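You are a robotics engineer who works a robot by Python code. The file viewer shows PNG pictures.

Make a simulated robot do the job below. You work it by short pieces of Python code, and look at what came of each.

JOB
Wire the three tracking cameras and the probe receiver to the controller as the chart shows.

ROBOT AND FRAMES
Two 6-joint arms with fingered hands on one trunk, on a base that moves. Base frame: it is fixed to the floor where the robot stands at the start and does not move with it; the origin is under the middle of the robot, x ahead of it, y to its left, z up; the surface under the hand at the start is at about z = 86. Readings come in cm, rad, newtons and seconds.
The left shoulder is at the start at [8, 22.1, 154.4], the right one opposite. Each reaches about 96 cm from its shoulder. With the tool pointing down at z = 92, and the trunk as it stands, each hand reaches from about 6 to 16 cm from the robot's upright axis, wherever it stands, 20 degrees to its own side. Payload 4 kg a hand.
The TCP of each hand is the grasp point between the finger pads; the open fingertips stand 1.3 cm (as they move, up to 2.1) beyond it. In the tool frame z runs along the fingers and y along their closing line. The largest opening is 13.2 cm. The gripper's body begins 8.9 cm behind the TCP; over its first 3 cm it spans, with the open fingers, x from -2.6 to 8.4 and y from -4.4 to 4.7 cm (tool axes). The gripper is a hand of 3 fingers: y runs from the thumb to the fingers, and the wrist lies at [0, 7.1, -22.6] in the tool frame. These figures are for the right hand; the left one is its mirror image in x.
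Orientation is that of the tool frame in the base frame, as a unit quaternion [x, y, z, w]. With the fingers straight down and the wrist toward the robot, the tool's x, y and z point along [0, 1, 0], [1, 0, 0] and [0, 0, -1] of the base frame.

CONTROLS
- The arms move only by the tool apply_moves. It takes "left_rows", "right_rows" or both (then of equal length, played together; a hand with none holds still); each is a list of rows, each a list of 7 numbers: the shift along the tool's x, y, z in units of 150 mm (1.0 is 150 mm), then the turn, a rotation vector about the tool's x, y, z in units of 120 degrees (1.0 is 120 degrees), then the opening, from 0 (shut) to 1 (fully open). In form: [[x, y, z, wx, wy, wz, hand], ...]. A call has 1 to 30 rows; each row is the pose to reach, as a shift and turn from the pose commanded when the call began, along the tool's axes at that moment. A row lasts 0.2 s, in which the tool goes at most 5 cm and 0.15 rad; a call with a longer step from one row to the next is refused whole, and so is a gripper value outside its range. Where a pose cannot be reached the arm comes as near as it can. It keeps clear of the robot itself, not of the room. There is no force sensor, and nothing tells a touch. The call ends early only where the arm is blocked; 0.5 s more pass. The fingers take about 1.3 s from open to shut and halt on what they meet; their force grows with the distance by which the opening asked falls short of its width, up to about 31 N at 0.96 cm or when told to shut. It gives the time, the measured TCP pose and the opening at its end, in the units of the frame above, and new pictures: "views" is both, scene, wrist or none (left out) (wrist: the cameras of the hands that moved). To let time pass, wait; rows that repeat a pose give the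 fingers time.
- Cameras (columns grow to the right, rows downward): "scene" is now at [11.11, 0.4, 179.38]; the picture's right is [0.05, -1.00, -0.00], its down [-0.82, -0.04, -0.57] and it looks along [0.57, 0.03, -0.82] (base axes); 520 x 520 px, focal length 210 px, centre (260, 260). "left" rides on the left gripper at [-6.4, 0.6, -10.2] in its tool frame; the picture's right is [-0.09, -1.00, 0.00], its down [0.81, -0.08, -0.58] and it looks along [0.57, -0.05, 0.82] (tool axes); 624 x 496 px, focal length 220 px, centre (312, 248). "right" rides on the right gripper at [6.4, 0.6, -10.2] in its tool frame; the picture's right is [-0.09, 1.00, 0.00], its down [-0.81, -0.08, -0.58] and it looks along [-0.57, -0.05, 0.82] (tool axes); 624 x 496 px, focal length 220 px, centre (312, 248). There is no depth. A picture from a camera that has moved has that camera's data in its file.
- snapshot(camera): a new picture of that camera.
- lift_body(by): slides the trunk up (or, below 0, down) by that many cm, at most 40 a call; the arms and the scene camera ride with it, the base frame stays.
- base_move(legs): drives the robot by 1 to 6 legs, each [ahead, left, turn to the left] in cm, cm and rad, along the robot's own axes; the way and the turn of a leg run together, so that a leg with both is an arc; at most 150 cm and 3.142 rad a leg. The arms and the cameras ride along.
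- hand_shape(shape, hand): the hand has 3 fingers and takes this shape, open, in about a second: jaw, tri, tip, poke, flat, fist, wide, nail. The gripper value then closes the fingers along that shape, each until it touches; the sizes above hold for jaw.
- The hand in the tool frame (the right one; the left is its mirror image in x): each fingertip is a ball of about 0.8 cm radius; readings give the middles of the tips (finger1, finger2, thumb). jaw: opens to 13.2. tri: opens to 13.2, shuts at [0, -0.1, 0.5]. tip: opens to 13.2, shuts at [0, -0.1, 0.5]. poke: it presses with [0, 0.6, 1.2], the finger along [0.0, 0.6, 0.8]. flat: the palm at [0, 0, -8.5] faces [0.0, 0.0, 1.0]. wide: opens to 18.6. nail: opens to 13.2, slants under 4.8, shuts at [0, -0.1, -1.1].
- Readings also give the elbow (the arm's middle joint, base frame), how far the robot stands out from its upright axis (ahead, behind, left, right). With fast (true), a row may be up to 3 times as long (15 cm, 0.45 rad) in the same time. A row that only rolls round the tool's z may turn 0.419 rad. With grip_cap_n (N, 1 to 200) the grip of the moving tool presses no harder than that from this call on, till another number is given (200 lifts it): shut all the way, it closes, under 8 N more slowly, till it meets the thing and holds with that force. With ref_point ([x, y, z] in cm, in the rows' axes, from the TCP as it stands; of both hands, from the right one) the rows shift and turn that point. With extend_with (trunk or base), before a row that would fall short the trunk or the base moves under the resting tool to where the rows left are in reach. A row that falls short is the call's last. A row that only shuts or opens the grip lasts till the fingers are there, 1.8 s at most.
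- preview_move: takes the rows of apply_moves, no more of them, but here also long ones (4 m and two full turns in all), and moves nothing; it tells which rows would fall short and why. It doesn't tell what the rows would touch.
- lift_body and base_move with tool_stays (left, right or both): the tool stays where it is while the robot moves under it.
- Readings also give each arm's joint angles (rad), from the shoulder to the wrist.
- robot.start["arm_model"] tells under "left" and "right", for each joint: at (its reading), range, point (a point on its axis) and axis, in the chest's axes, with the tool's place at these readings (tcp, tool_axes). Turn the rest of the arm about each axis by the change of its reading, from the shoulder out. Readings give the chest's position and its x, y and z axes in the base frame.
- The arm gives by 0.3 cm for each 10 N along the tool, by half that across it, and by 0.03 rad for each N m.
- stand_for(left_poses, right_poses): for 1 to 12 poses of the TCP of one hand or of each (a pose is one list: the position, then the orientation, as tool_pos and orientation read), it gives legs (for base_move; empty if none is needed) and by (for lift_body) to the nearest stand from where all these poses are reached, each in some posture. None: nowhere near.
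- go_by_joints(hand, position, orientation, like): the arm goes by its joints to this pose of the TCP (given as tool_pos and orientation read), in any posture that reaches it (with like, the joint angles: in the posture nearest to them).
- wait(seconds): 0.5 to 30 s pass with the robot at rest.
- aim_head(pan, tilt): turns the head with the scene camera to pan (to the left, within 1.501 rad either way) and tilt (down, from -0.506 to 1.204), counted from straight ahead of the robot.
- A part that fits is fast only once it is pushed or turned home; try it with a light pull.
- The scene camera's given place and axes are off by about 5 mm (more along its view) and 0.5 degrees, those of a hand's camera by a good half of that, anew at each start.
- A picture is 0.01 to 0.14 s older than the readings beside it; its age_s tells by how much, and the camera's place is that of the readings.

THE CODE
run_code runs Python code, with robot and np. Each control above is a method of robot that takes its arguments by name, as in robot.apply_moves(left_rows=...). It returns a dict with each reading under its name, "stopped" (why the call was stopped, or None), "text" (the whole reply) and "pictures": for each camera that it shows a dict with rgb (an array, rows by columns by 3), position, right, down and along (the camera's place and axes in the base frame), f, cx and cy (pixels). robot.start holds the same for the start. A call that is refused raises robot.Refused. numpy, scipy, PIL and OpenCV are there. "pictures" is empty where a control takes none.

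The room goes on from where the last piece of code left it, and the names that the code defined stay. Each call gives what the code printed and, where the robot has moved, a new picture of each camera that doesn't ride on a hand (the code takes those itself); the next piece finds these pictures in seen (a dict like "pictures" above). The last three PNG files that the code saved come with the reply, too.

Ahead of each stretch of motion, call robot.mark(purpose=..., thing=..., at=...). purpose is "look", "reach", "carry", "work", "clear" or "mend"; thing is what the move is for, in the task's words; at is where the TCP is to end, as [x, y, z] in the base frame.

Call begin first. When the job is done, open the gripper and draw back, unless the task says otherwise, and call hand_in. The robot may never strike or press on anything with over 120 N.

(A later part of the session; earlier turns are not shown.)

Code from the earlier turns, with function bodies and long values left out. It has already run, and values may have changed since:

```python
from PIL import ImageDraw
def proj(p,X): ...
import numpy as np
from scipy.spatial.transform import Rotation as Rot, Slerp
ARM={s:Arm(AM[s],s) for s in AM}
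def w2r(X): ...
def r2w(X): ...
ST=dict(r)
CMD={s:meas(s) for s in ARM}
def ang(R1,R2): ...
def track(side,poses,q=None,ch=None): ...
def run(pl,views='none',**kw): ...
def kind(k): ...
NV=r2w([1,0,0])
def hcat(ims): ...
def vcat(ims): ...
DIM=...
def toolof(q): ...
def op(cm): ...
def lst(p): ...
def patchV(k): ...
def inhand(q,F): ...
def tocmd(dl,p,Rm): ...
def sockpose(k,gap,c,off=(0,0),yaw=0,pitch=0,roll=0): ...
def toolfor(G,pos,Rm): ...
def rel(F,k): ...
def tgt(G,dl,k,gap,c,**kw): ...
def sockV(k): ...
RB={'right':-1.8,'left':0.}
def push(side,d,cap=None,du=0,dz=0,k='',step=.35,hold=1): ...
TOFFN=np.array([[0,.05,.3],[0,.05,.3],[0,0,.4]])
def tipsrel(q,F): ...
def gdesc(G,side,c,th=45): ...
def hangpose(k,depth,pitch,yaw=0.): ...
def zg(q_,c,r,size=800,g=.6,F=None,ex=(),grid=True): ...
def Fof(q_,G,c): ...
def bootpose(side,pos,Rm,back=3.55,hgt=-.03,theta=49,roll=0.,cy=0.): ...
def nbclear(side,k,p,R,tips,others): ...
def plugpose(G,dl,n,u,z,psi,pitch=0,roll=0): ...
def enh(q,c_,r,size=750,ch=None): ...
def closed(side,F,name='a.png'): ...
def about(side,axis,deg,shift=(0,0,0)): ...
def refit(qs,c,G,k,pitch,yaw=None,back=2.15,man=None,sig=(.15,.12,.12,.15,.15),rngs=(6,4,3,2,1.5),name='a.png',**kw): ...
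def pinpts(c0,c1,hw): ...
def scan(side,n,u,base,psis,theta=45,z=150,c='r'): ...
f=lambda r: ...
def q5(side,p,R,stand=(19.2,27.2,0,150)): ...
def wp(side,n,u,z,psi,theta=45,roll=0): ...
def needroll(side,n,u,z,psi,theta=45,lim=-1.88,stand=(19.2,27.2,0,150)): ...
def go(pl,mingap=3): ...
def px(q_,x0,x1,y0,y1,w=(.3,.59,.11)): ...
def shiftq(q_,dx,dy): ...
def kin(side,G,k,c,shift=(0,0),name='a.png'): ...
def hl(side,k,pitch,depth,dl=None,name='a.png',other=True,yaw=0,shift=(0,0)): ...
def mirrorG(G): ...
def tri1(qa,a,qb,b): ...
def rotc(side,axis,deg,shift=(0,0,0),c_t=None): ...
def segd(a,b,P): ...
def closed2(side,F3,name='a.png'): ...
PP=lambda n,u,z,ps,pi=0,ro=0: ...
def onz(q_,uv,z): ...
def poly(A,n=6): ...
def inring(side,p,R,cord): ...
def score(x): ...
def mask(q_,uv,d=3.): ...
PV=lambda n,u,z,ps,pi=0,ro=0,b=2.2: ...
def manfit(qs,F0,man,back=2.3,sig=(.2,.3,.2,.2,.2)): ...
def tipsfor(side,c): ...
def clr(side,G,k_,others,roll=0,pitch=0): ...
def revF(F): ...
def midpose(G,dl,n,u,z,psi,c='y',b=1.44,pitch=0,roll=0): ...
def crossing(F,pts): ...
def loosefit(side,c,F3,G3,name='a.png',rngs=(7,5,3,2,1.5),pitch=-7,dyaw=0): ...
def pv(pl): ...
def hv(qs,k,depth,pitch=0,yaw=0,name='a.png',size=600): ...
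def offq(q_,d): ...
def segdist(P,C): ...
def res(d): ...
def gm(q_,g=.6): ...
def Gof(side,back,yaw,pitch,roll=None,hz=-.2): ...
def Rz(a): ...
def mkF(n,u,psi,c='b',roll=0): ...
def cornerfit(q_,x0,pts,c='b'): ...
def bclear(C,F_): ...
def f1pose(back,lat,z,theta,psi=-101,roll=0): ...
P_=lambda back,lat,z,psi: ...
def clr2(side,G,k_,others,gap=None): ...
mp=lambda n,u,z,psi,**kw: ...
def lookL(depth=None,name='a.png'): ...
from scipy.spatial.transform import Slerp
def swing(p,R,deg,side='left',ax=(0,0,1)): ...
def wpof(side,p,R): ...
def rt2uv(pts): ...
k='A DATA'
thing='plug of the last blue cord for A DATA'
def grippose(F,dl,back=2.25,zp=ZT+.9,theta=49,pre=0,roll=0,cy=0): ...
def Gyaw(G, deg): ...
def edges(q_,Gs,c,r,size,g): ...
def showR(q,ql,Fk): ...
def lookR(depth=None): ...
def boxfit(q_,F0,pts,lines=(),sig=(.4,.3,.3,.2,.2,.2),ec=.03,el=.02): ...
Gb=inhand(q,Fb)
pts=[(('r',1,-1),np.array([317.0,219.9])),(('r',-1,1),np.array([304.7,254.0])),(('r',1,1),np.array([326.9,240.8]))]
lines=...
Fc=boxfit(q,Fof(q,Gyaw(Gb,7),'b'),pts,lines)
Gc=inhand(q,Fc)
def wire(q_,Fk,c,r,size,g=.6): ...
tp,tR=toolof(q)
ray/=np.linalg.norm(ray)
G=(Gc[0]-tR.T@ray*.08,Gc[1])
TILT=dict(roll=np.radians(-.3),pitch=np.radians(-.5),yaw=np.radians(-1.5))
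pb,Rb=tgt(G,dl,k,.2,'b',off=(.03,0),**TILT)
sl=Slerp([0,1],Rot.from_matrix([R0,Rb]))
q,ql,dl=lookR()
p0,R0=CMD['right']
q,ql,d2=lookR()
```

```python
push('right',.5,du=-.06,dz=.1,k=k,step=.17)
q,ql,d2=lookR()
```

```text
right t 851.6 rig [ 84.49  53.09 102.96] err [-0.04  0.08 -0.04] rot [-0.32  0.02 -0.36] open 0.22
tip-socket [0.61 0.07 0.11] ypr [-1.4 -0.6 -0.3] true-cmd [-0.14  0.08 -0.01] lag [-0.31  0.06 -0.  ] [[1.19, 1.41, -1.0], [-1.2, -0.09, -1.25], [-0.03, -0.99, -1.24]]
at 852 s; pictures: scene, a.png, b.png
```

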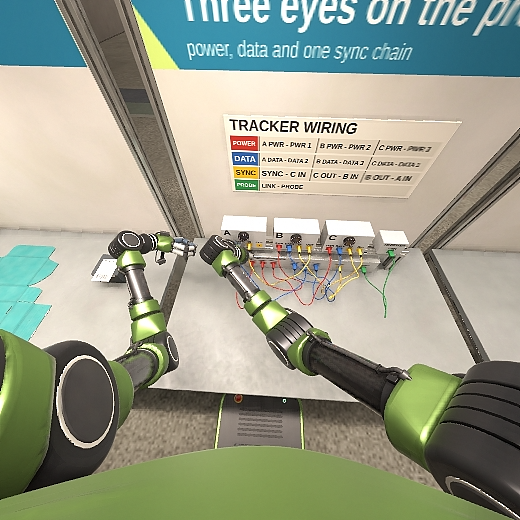

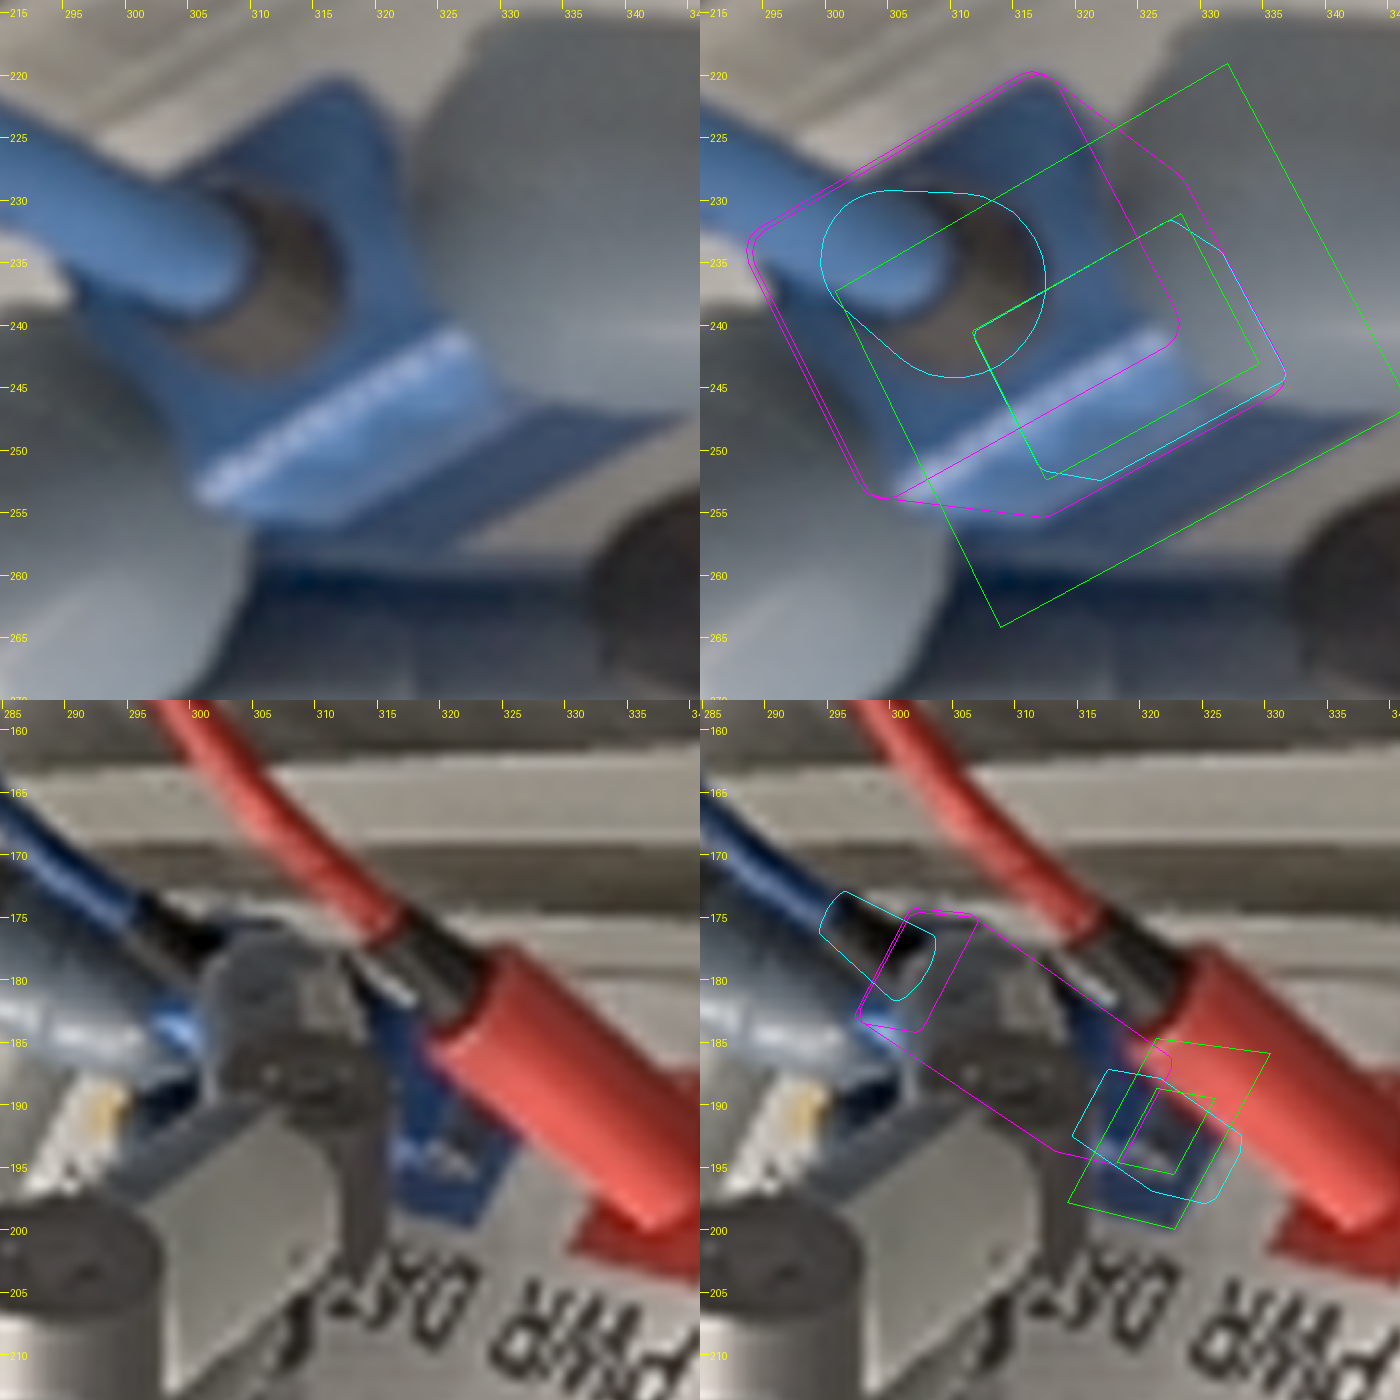

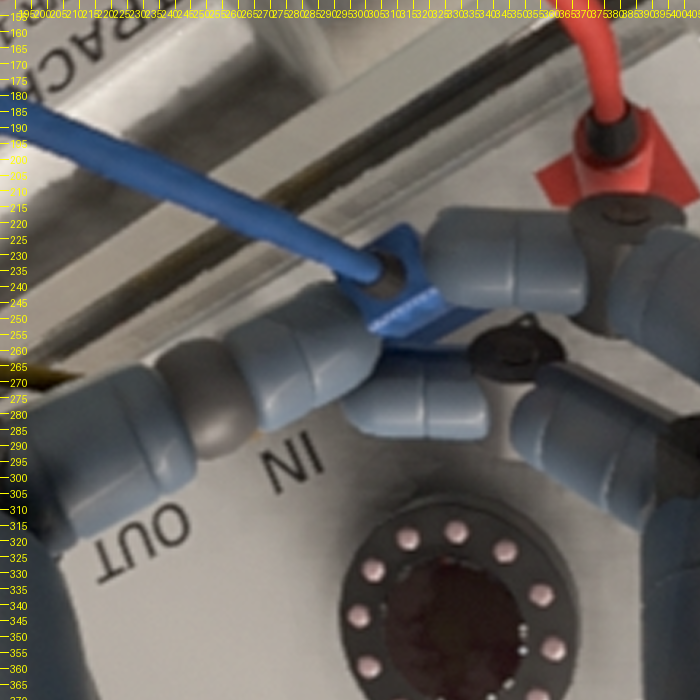

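```python
push('right',.8,cap=15,du=0,dz=-.03,k=k,step=.27)
q,ql,d2=lookR()
tp,tR=toolof(q); print(nbclear('right',k,tp,tR,np.array(ST['right_fingertips']),['A PWR','A IN']))
```

```text
right t 852.6 rig [ 84.76  53.26 103.1 ] err [-0.56  0.26  0.13] rot [-0.31  0.12 -0.07] open 0.31
tip-socket [0.99 0.16 0.14] ypr [-1.3 -0.7 -0.3] true-cmd [-0.56  0.16  0.06] lag [-0.73  0.14  0.06] [[1.16, 1.59, -1.17], [-1.31, -0.17, -1.5], [-0.04, -0.86, -1.38]]
({'A PWR': [0.44, 1.25], 'A IN': [0.41, 0.16]}, 'panel', 0.82, 'lens', 0.83)
at 853 s; pictures: scene, a.png, b.png
```

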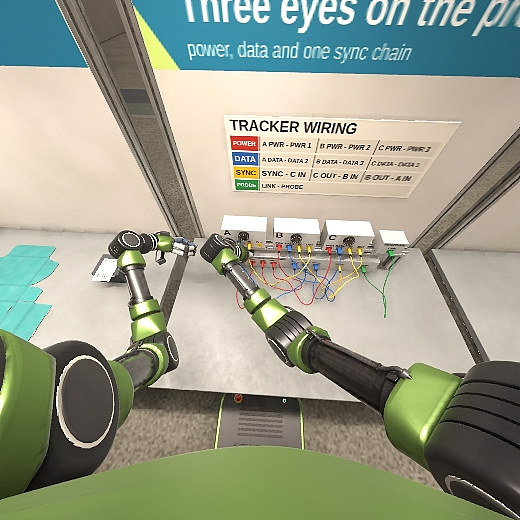

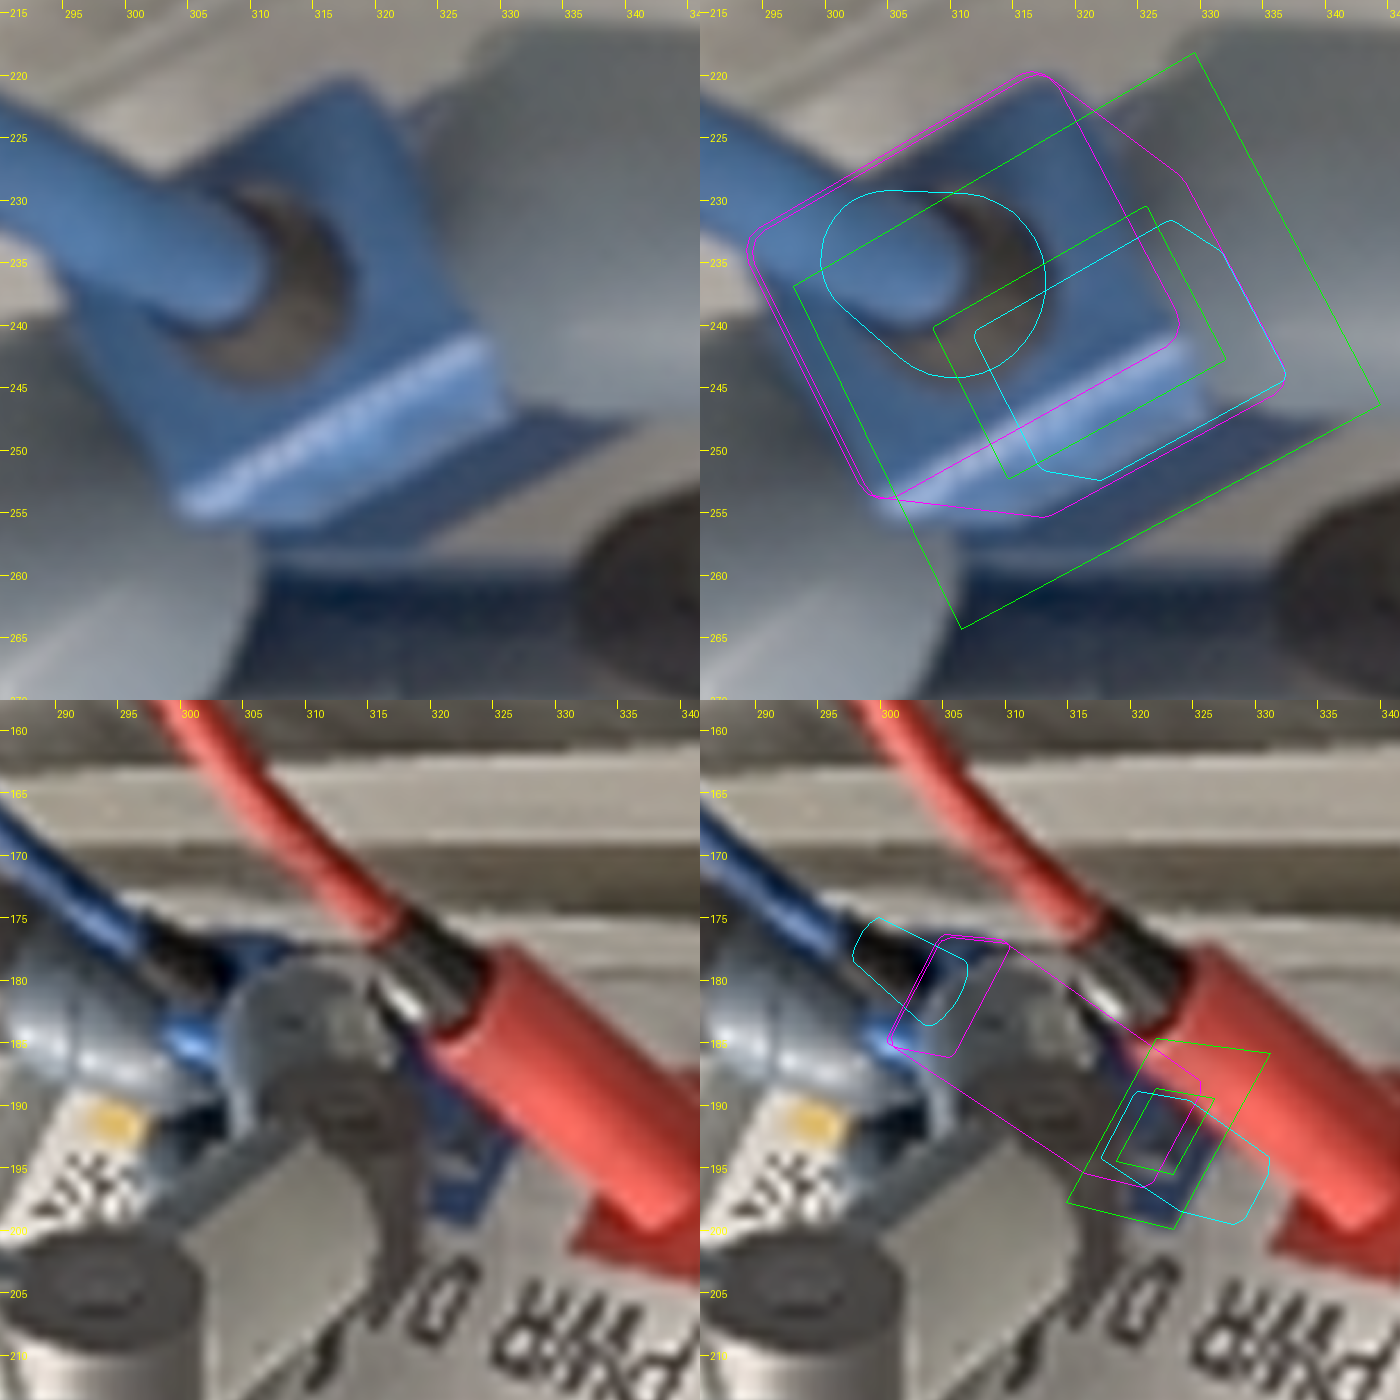

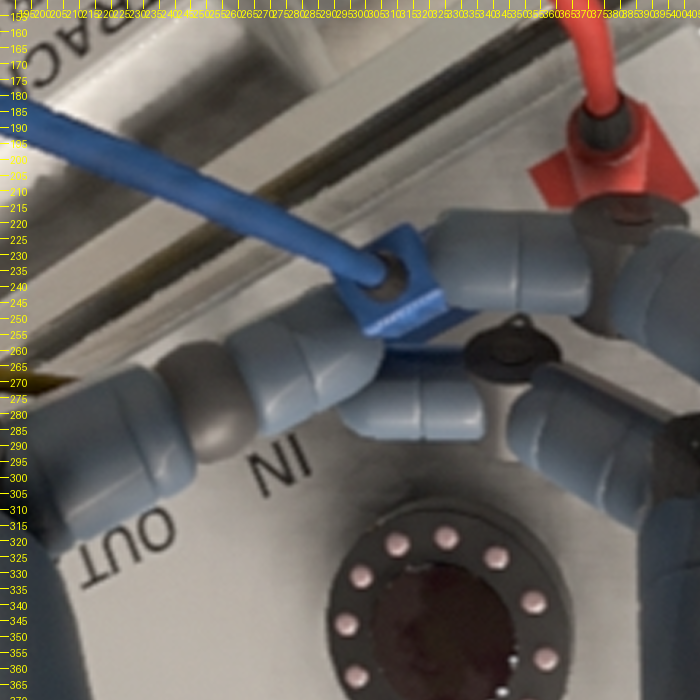

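```python
pts=[(('r',1,-1),np.array([318.2,219.6])),(('r',-1,1),np.array([303.8,255.6])),(('r',1,1),np.array([329.7,241.4]))]
lines=[((('f',-1,1),('f',1,1)),(318,254.4)),((('f',-1,1),('f',1,1)),(328,249.2)),((('r',-1,-1),('r',-1,1)),(295,238.3)),((('r',-1,-1),('r',1,-1)),(305,227.0)),((('r',1,-1),('r',1,1)),(322,224.8)),((('r',-1,1),('f',-1,1)),(311.5,256.3))]
Fd=boxfit(q,Fof(q,G,'b'),pts,lines); print(*rel(Fd,k)); print(*gdesc(inhand(q,Fd),'right','b'),tipsrel(q,Fd).round(2).tolist())
vcat([hcat([zg(q,np.array([316,240]),24,800,g=.7),zg(q,np.array([316,240]),24,800,g=.7,F=Fd,ex=[sockV(k),patchV(k)])]),hcat([zg(ql,np.array([312,186]),16,800,g=.5),wire(ql,Fd,[312,186],16,800,.5)])]).save('a.png')
```

```text
[ 0.7 -0.   0.5 -0.5  0.8  0.4 -0.1  0.1  0.4  0.7 -1.6 -0.  -1.5  0.2  0.4 -0.4 -0.2  0. ]
tip-socket [0.36 0.03 0.14] ypr [-5.4 -3.4 -0. ]
front face from pinch [ 1.67 -0.04 -0.29] yaw,pitch,roll [-9.7 -6.2 -5.9] [[-1.87, 1.44, 0.4], [-0.84, -1.16, 1.61], [-1.55, -1.32, 0.32]]
at 853 s; pictures: a.png
```

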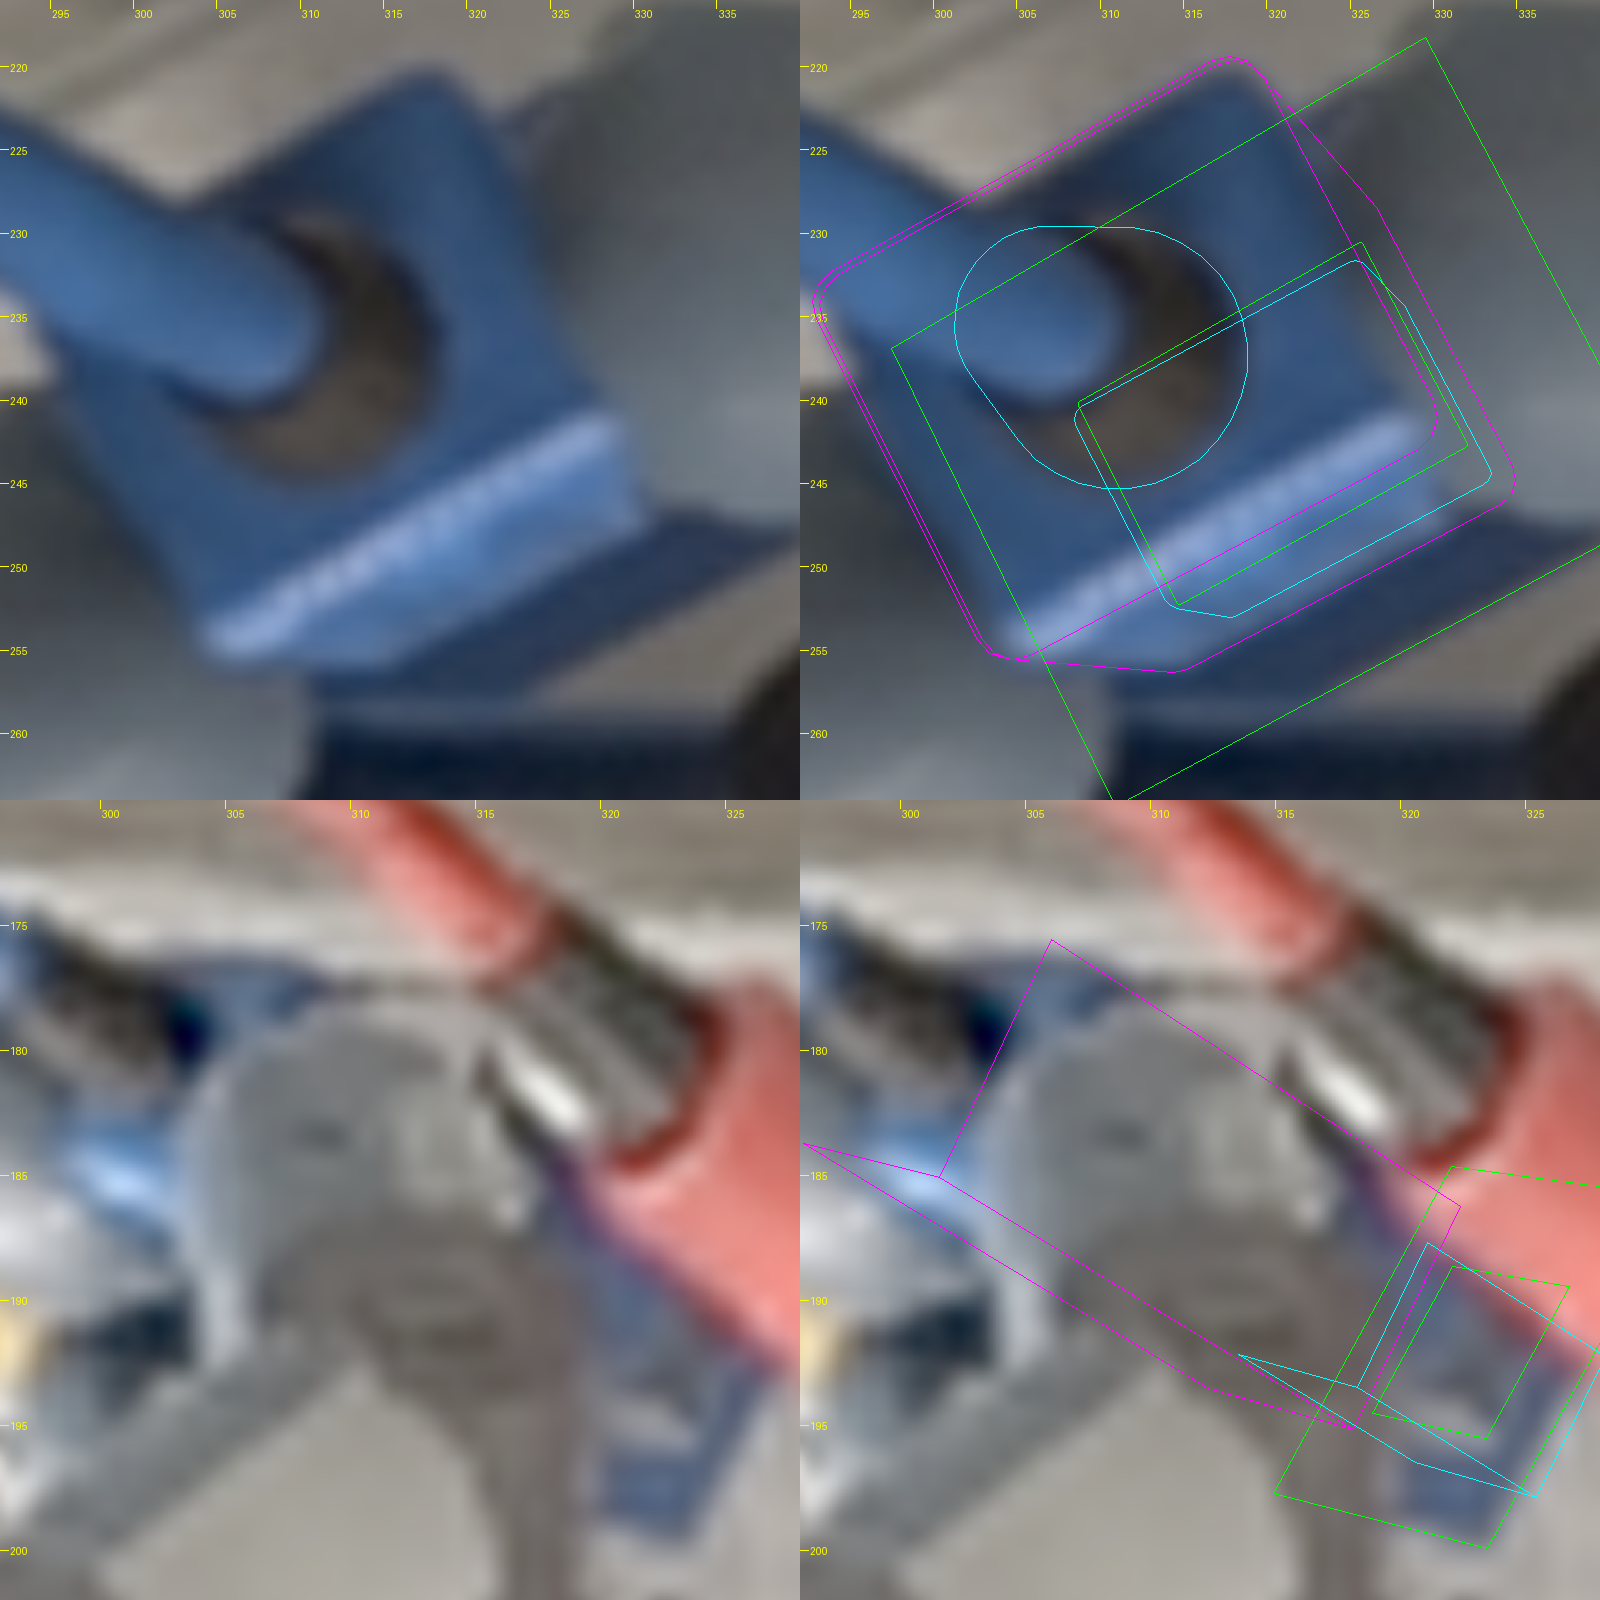

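```python
tp,tR=toolof(q); bt=np.array([[1.2,.7,-1.05],[-1.2,.1,-1.3],[.0,-.7,-1.25]]); ot=np.array([[1.22,1.45,-1.07],[-1.19,1.45,-1.15],[0,-1.6,-1.21]])
for dyaw in (0,4,8):
  for th,roll in ((49,0),(49,4),(45,0),(53,4)):
    o=[]
    for dep,T_ in ((.6,ot),(1.4,bt)):
        pos,Rm=sockpose(k,-dep,'b'); p_,R_=swing(*bootpose('right',pos,Rm,3.6,-.03,th,roll),dyaw,'right'); r=nbclear('right',k,p_,R_,T_,['A PWR','A IN'])
        qq=track('right',[(p_,R_,0.)])[-1]; o.append((r[0]['A PWR'],r[0]['A IN'],r[4],round(float(ARM['right'].margin(qq).min()),2)))
    tr=((T_+TOFFN)@R_.T+p_-pos)@Rm
    print(dyaw,th,roll,'turn',np.degrees(ang(R_,tR)).round(0),o,tr[[0,2]].round(2).tolist())
```

```text
0 49 0 turn 11.0 [([0.47, 0.57], [1.47, -0.04], 1.9, 0.17), ([0.43, 0.89], [1.26, 0.34], 1.4, 0.19)] [[-3.59, 0.96, -0.12], [-3.64, -0.91, 0.12]]
0 49 4 turn 13.0 [([0.71, 0.8], [1.5, -0.18], 1.71, 0.19), ([0.61, 1.06], [1.23, 0.14], 1.26, 0.21)] [[-3.59, 0.96, -0.05], [-3.64, -0.92, 0.05]]
0 45 0 turn 12.0 [([0.4, 0.56], [1.47, 0.07], 1.89, 0.14), ([0.39, 0.91], [1.26, 0.46], 1.36, 0.15)] [[-3.59, 0.96, -0.12], [-3.63, -0.91, 0.12]]
0 53 4 turn 14.0 [([0.74, 0.81], [1.51, -0.34], 1.77, 0.23), ([0.65, 1.04], [1.25, -0.03], 1.33, 0.24)] [[-3.58, 0.96, -0.05], [-3.65, -0.92, 0.05]]
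4 49 0 turn 8.0 [([0.48, 0.53], [1.31, -0.25], 2.02, 0.2), ([0.49, 0.81], [1.07, 0.13], 1.47, 0.22)] [[-3.65, 0.96, -0.12], [-3.57, -0.91, 0.12]]
4 49 4 turn 9.0 [([0.72, 0.76], [1.34, -0.44], 1.84, 0.22), ([0.66, 1.0], [1.04, -0.05], 1.32, 0.24)] [[-3.65, 0.96, -0.05], [-3.57, -0.92, 0.05]]
4 45 0 turn 8.0 [([0.43, 0.5], [1.31, -0.09], 2.01, 0.17), ([0.44, 0.83], [1.08, 0.28], 1.44, 0.18)] [[-3.66, 0.95, -0.12], [-3.56, -0.91, 0.12]]
4 53 4 turn 10.0 [([0.76, 0.79], [1.35, -0.55], 1.88, 0.26), ([0.71, 0.99], [1.05, -0.24], 1.38, 0.28)] [[-3.65, 0.96, -0.05], [-3.58, -0.92, 0.05]]
8 49 0 turn 4.0 [([0.53, 0.52], [1.14, -0.41], 2.13, 0.24), ([0.57, 0.76], [0.89, -0.04], 1.54, 0.25)] [[-3.72, 0.95, -0.12], [-3.51, -0.91, 0.12]]
8 49 4 turn 7.0 [([0.75, 0.75], [1.17, -0.63], 1.96, 0.25), ([0.73, 0.95], [0.84, -0.24], 1.39, 0.27)] [[-3.72, 0.95, -0.05], [-3.51, -0.92, 0.05]]
8 45 0 turn 5.0 [([0.46, 0.47], [1.14, -0.29], 2.13, 0.2), ([0.51, 0.76], [0.9, 0.14], 1.52, 0.21)] [[-3.73, 0.95, -0.12], [-3.5, -0.91, 0.12]]
8 53 4 turn 8.0 [([0.81, 0.79], [1.18, -0.8], 1.99, 0.3), ([0.79, 0.95], [0.86, -0.39], 1.44, 0.31)] [[-3.72, 0.95, -0.05], [-3.52, -0.92, 0.05]]
at 853 s; pictures: none, as the robot has not moved
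```

```python
dl=(r2w([.08,.08,-.03]),dl[1])
hp,hR=hangpose(k,.6,3)
pb,Rb=tocmd(dl,*swing(*bootpose('right',hp,sockpose(k,0,'b')[1],3.65,-.17,48,0),2,'right'))
p0,R0=CMD['right']; p1=p0+r2w([-.6,0,0]); print(w2r(pb-p0).round(2))
sl=Slerp([0,1],Rot.from_matrix([R0,Rb]))
rows=[(p1,R0,0.),(p1,R0,op(1.3)),(p1+(pb-p1)*.25+[0,0,.1],sl(.35).as_matrix(),op(1.3)),(p1+(pb-p1)*.62+[0,0,.1],sl(.7).as_matrix(),op(1.4)),(pb,Rb,op(1.45))]
print(pv({'right':rows}))
robot.mark(purpose='reach',thing=thing+': grip by its boot to press it home',at=lst(pb))
run({'right':rows})
q,ql,d2=lookR(.6)
```

```text
[-2.42 -0.11 -0.54]
every row is in reach
right t 854.7 rig [ 82.98  52.83 102.49] err [ 0.09 -0.06  0.06] rot [-0.25 -0.13 -0.08] open 1.39
tip-socket [-0.72 -0.57 -0.47] ypr [-10.3  -1.5   1.5] true-cmd [ 0.14 -0.04  0.02] lag [ 0.06 -0.12  0.05] [[1.26, 1.5, -0.95], [-1.21, 1.5, -0.96], [0.01, -1.71, -1.1]]
tips rel [[-3.27, 1.53, -0.03], [-1.93, 0.15, 1.52], [-3.87, -1.88, -0.53]]
at 855 s; pictures: scene, a.png, b.png
```

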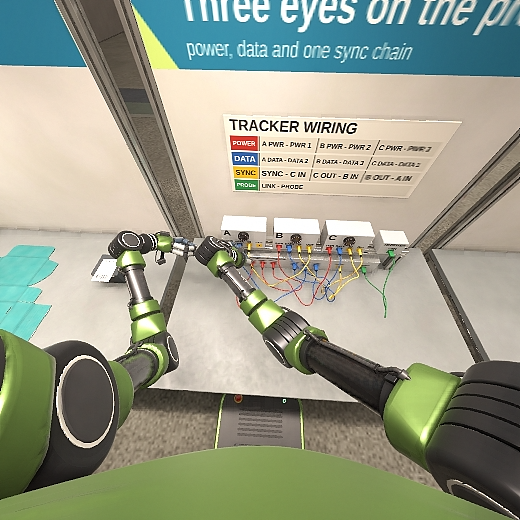

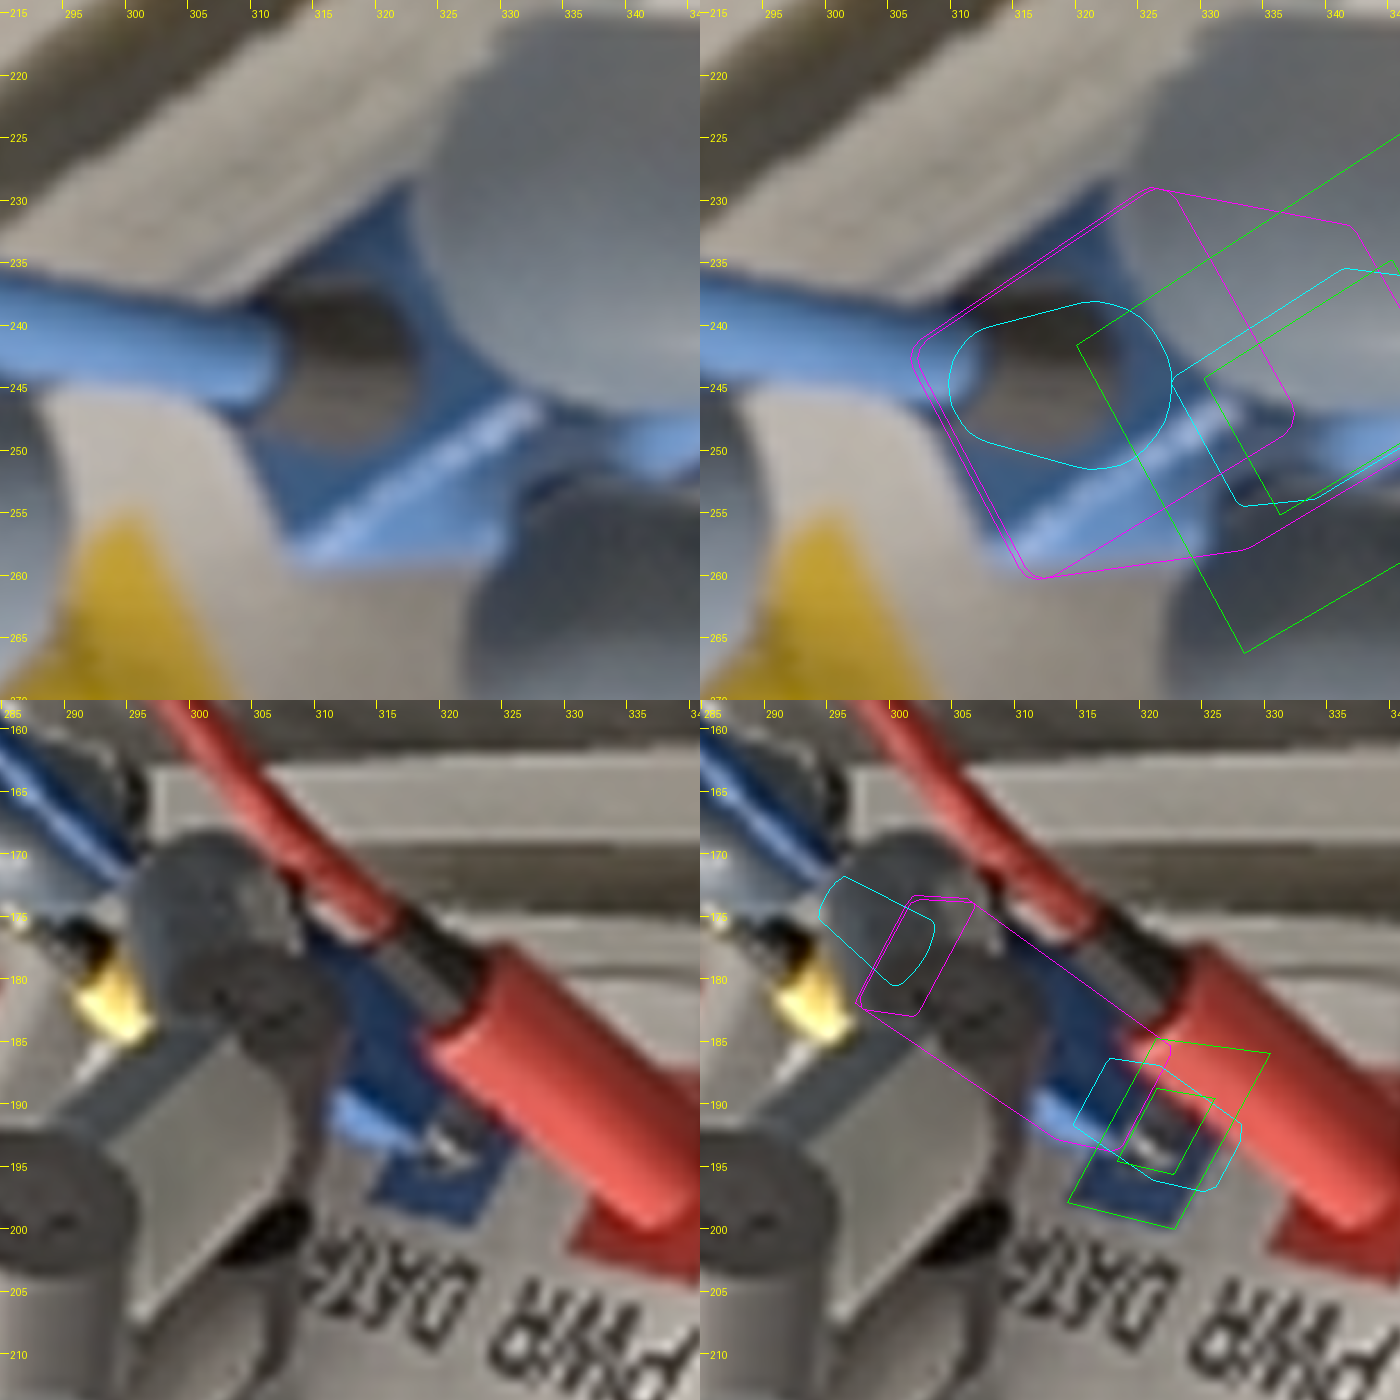

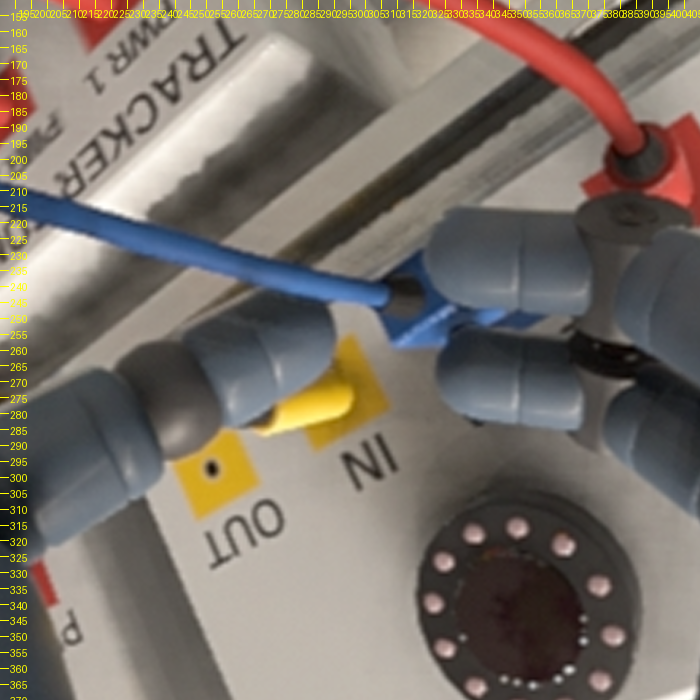

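```python
p0,R0=CMD['right']; p1=p0+[0,0,.06]
robot.mark(purpose='work',thing='plug into A DATA: press home',at=lst(p0+r2w([1.0,.04,.18])))
run({'right':[(p1,R0,0.)]},grip_cap_n=13); print(ST['right_fingertips'])
run({'right':[(p0+r2w(v),R0,0.) for v in ([.12,.06,.16],[.4,.06,.18],[.7,.03,.18],[1.0,0,.16],[1.0,0,.16])]})
q,ql,d2=lookR(1.29)
```

```text
right t 856.0 rig [ 82.93  52.95 102.64] err [0.03 0.06 0.15] rot [-0.32 -0.25  0.01] open 0.01
[[1.14, 0.72, -1.13], [-1.28, 0.37, -1.02], [-0.05, -1.14, -1.12]]
right t 857.3 rig [ 83.3   52.98 102.46] err [-0.59  0.09 -0.13] rot [-0.4   0.02  0.02] open 0.01
tip-socket [-0.54 -0.44 -0.42] ypr [-10.1  -1.6   1.3] true-cmd [-0.68  0.08 -0.08] lag [-0.76 -0.   -0.05] [[1.14, 0.48, -1.17], [-1.23, -0.04, -1.36], [0.01, -0.71, -1.52]]
tips rel [[-4.27, 0.73, -0.16], [-3.31, -1.01, 1.24], [-4.31, -0.92, 0.21]]
at 857 s; pictures: scene, a.png, b.png
```

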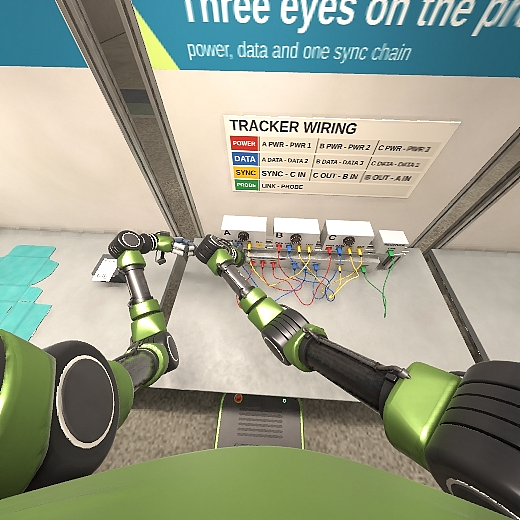

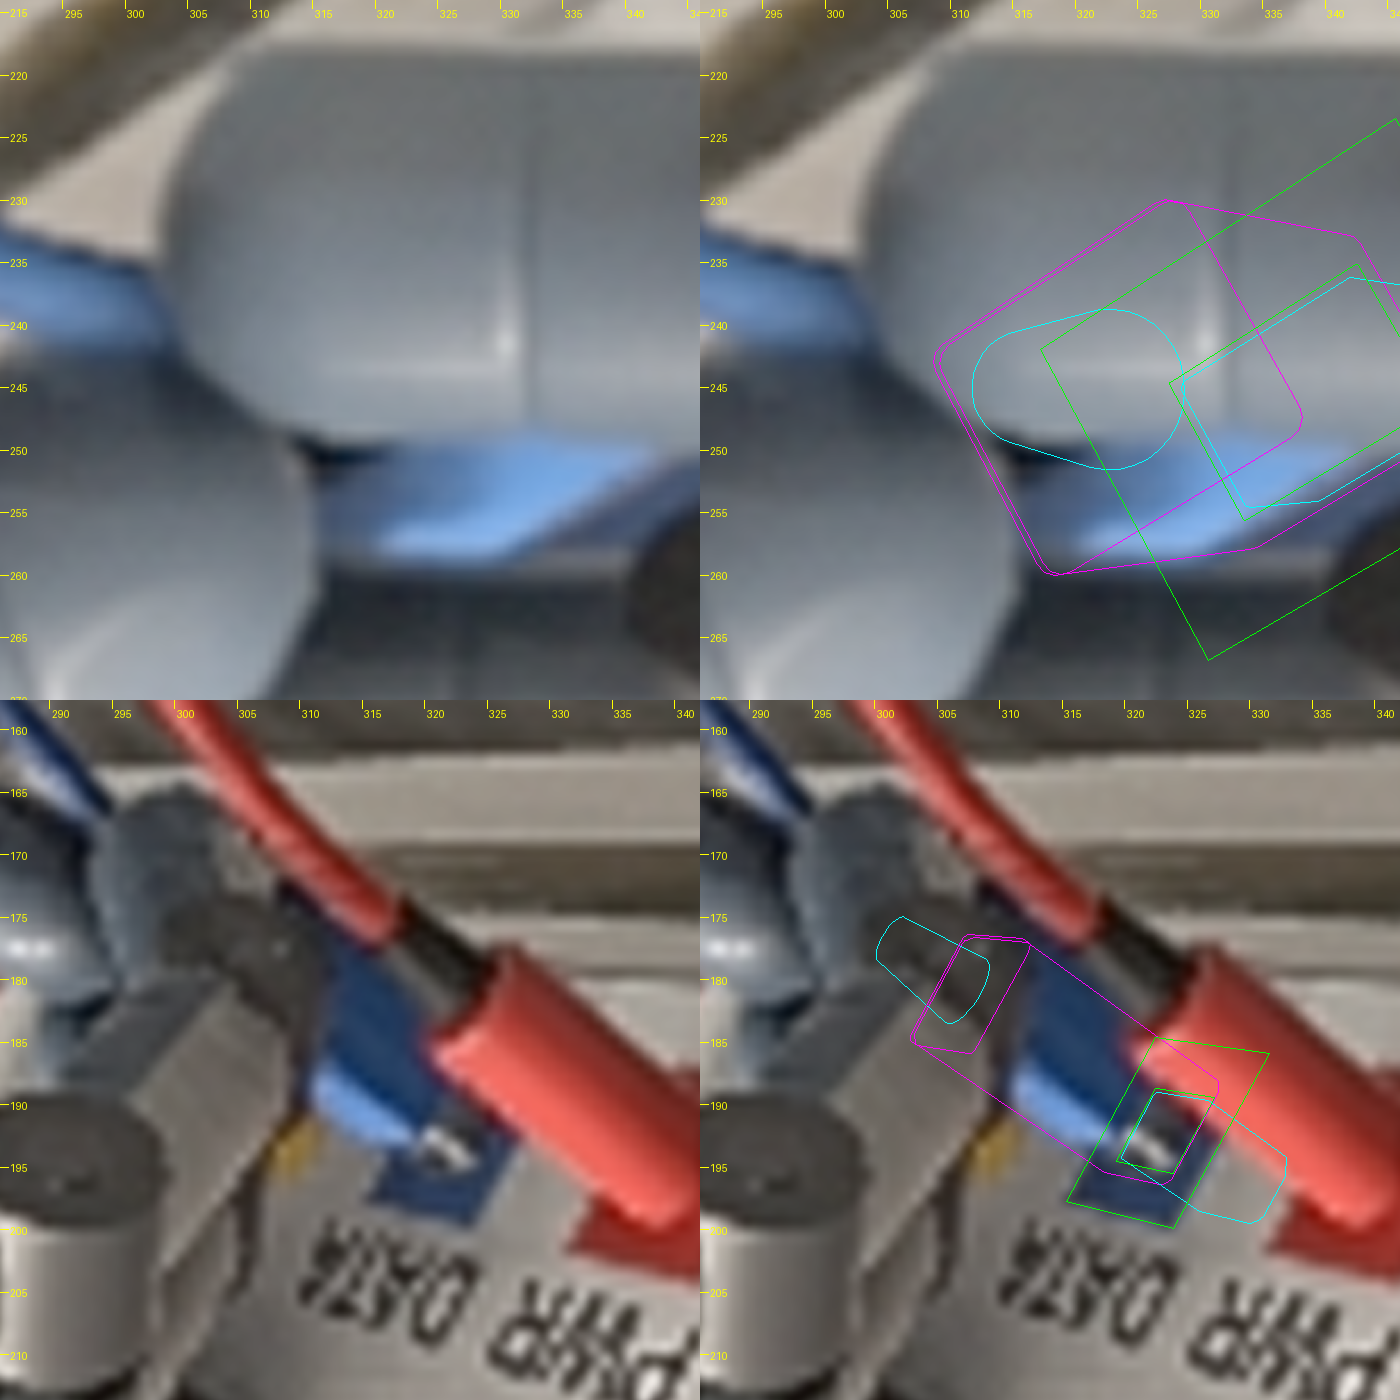

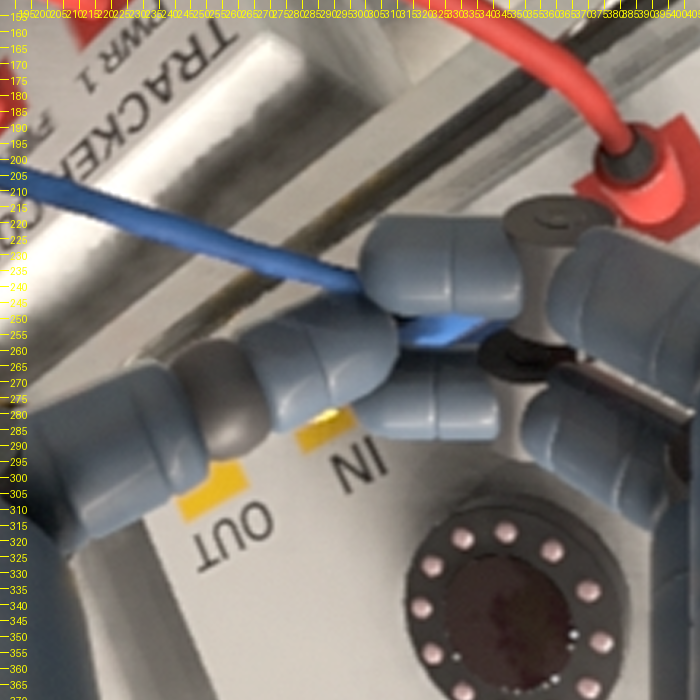

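```python
ims=[]
for dpt,pt,yw in ((.55,5,2),(.55,8,3),(.6,11,3)):
    hp,hR=hangpose(k,dpt,pt,yw); Fk=dict(pos=hp,R=hR,D=DIM['b'],c='b')
    ims.append(vcat([wire(ql,Fk,[315,184],15,560,.6),zg(q,np.array([325,250]),20,560,g=.7,F=Fk,ex=[patchV(k)])])); print(tipsrel(q,Fk).round(2).tolist())
hcat(ims).save('a.png')
hcat([zg(ql,np.array([315,184]),15,800,g=.5),zg(q,np.array([325,250]),20,800,g=.6)]).save('b.png')
```

```text
[[-3.5, 0.88, 0.21], [-2.48, -0.89, 1.53], [-3.56, -0.77, 0.6]]
[[-3.47, 0.96, 0.44], [-2.41, -0.83, 1.71], [-3.54, -0.69, 0.83]]
[[-3.49, 0.96, 0.66], [-2.36, -0.83, 1.87], [-3.54, -0.69, 1.06]]
at 857 s; pictures: a.png, b.png
```

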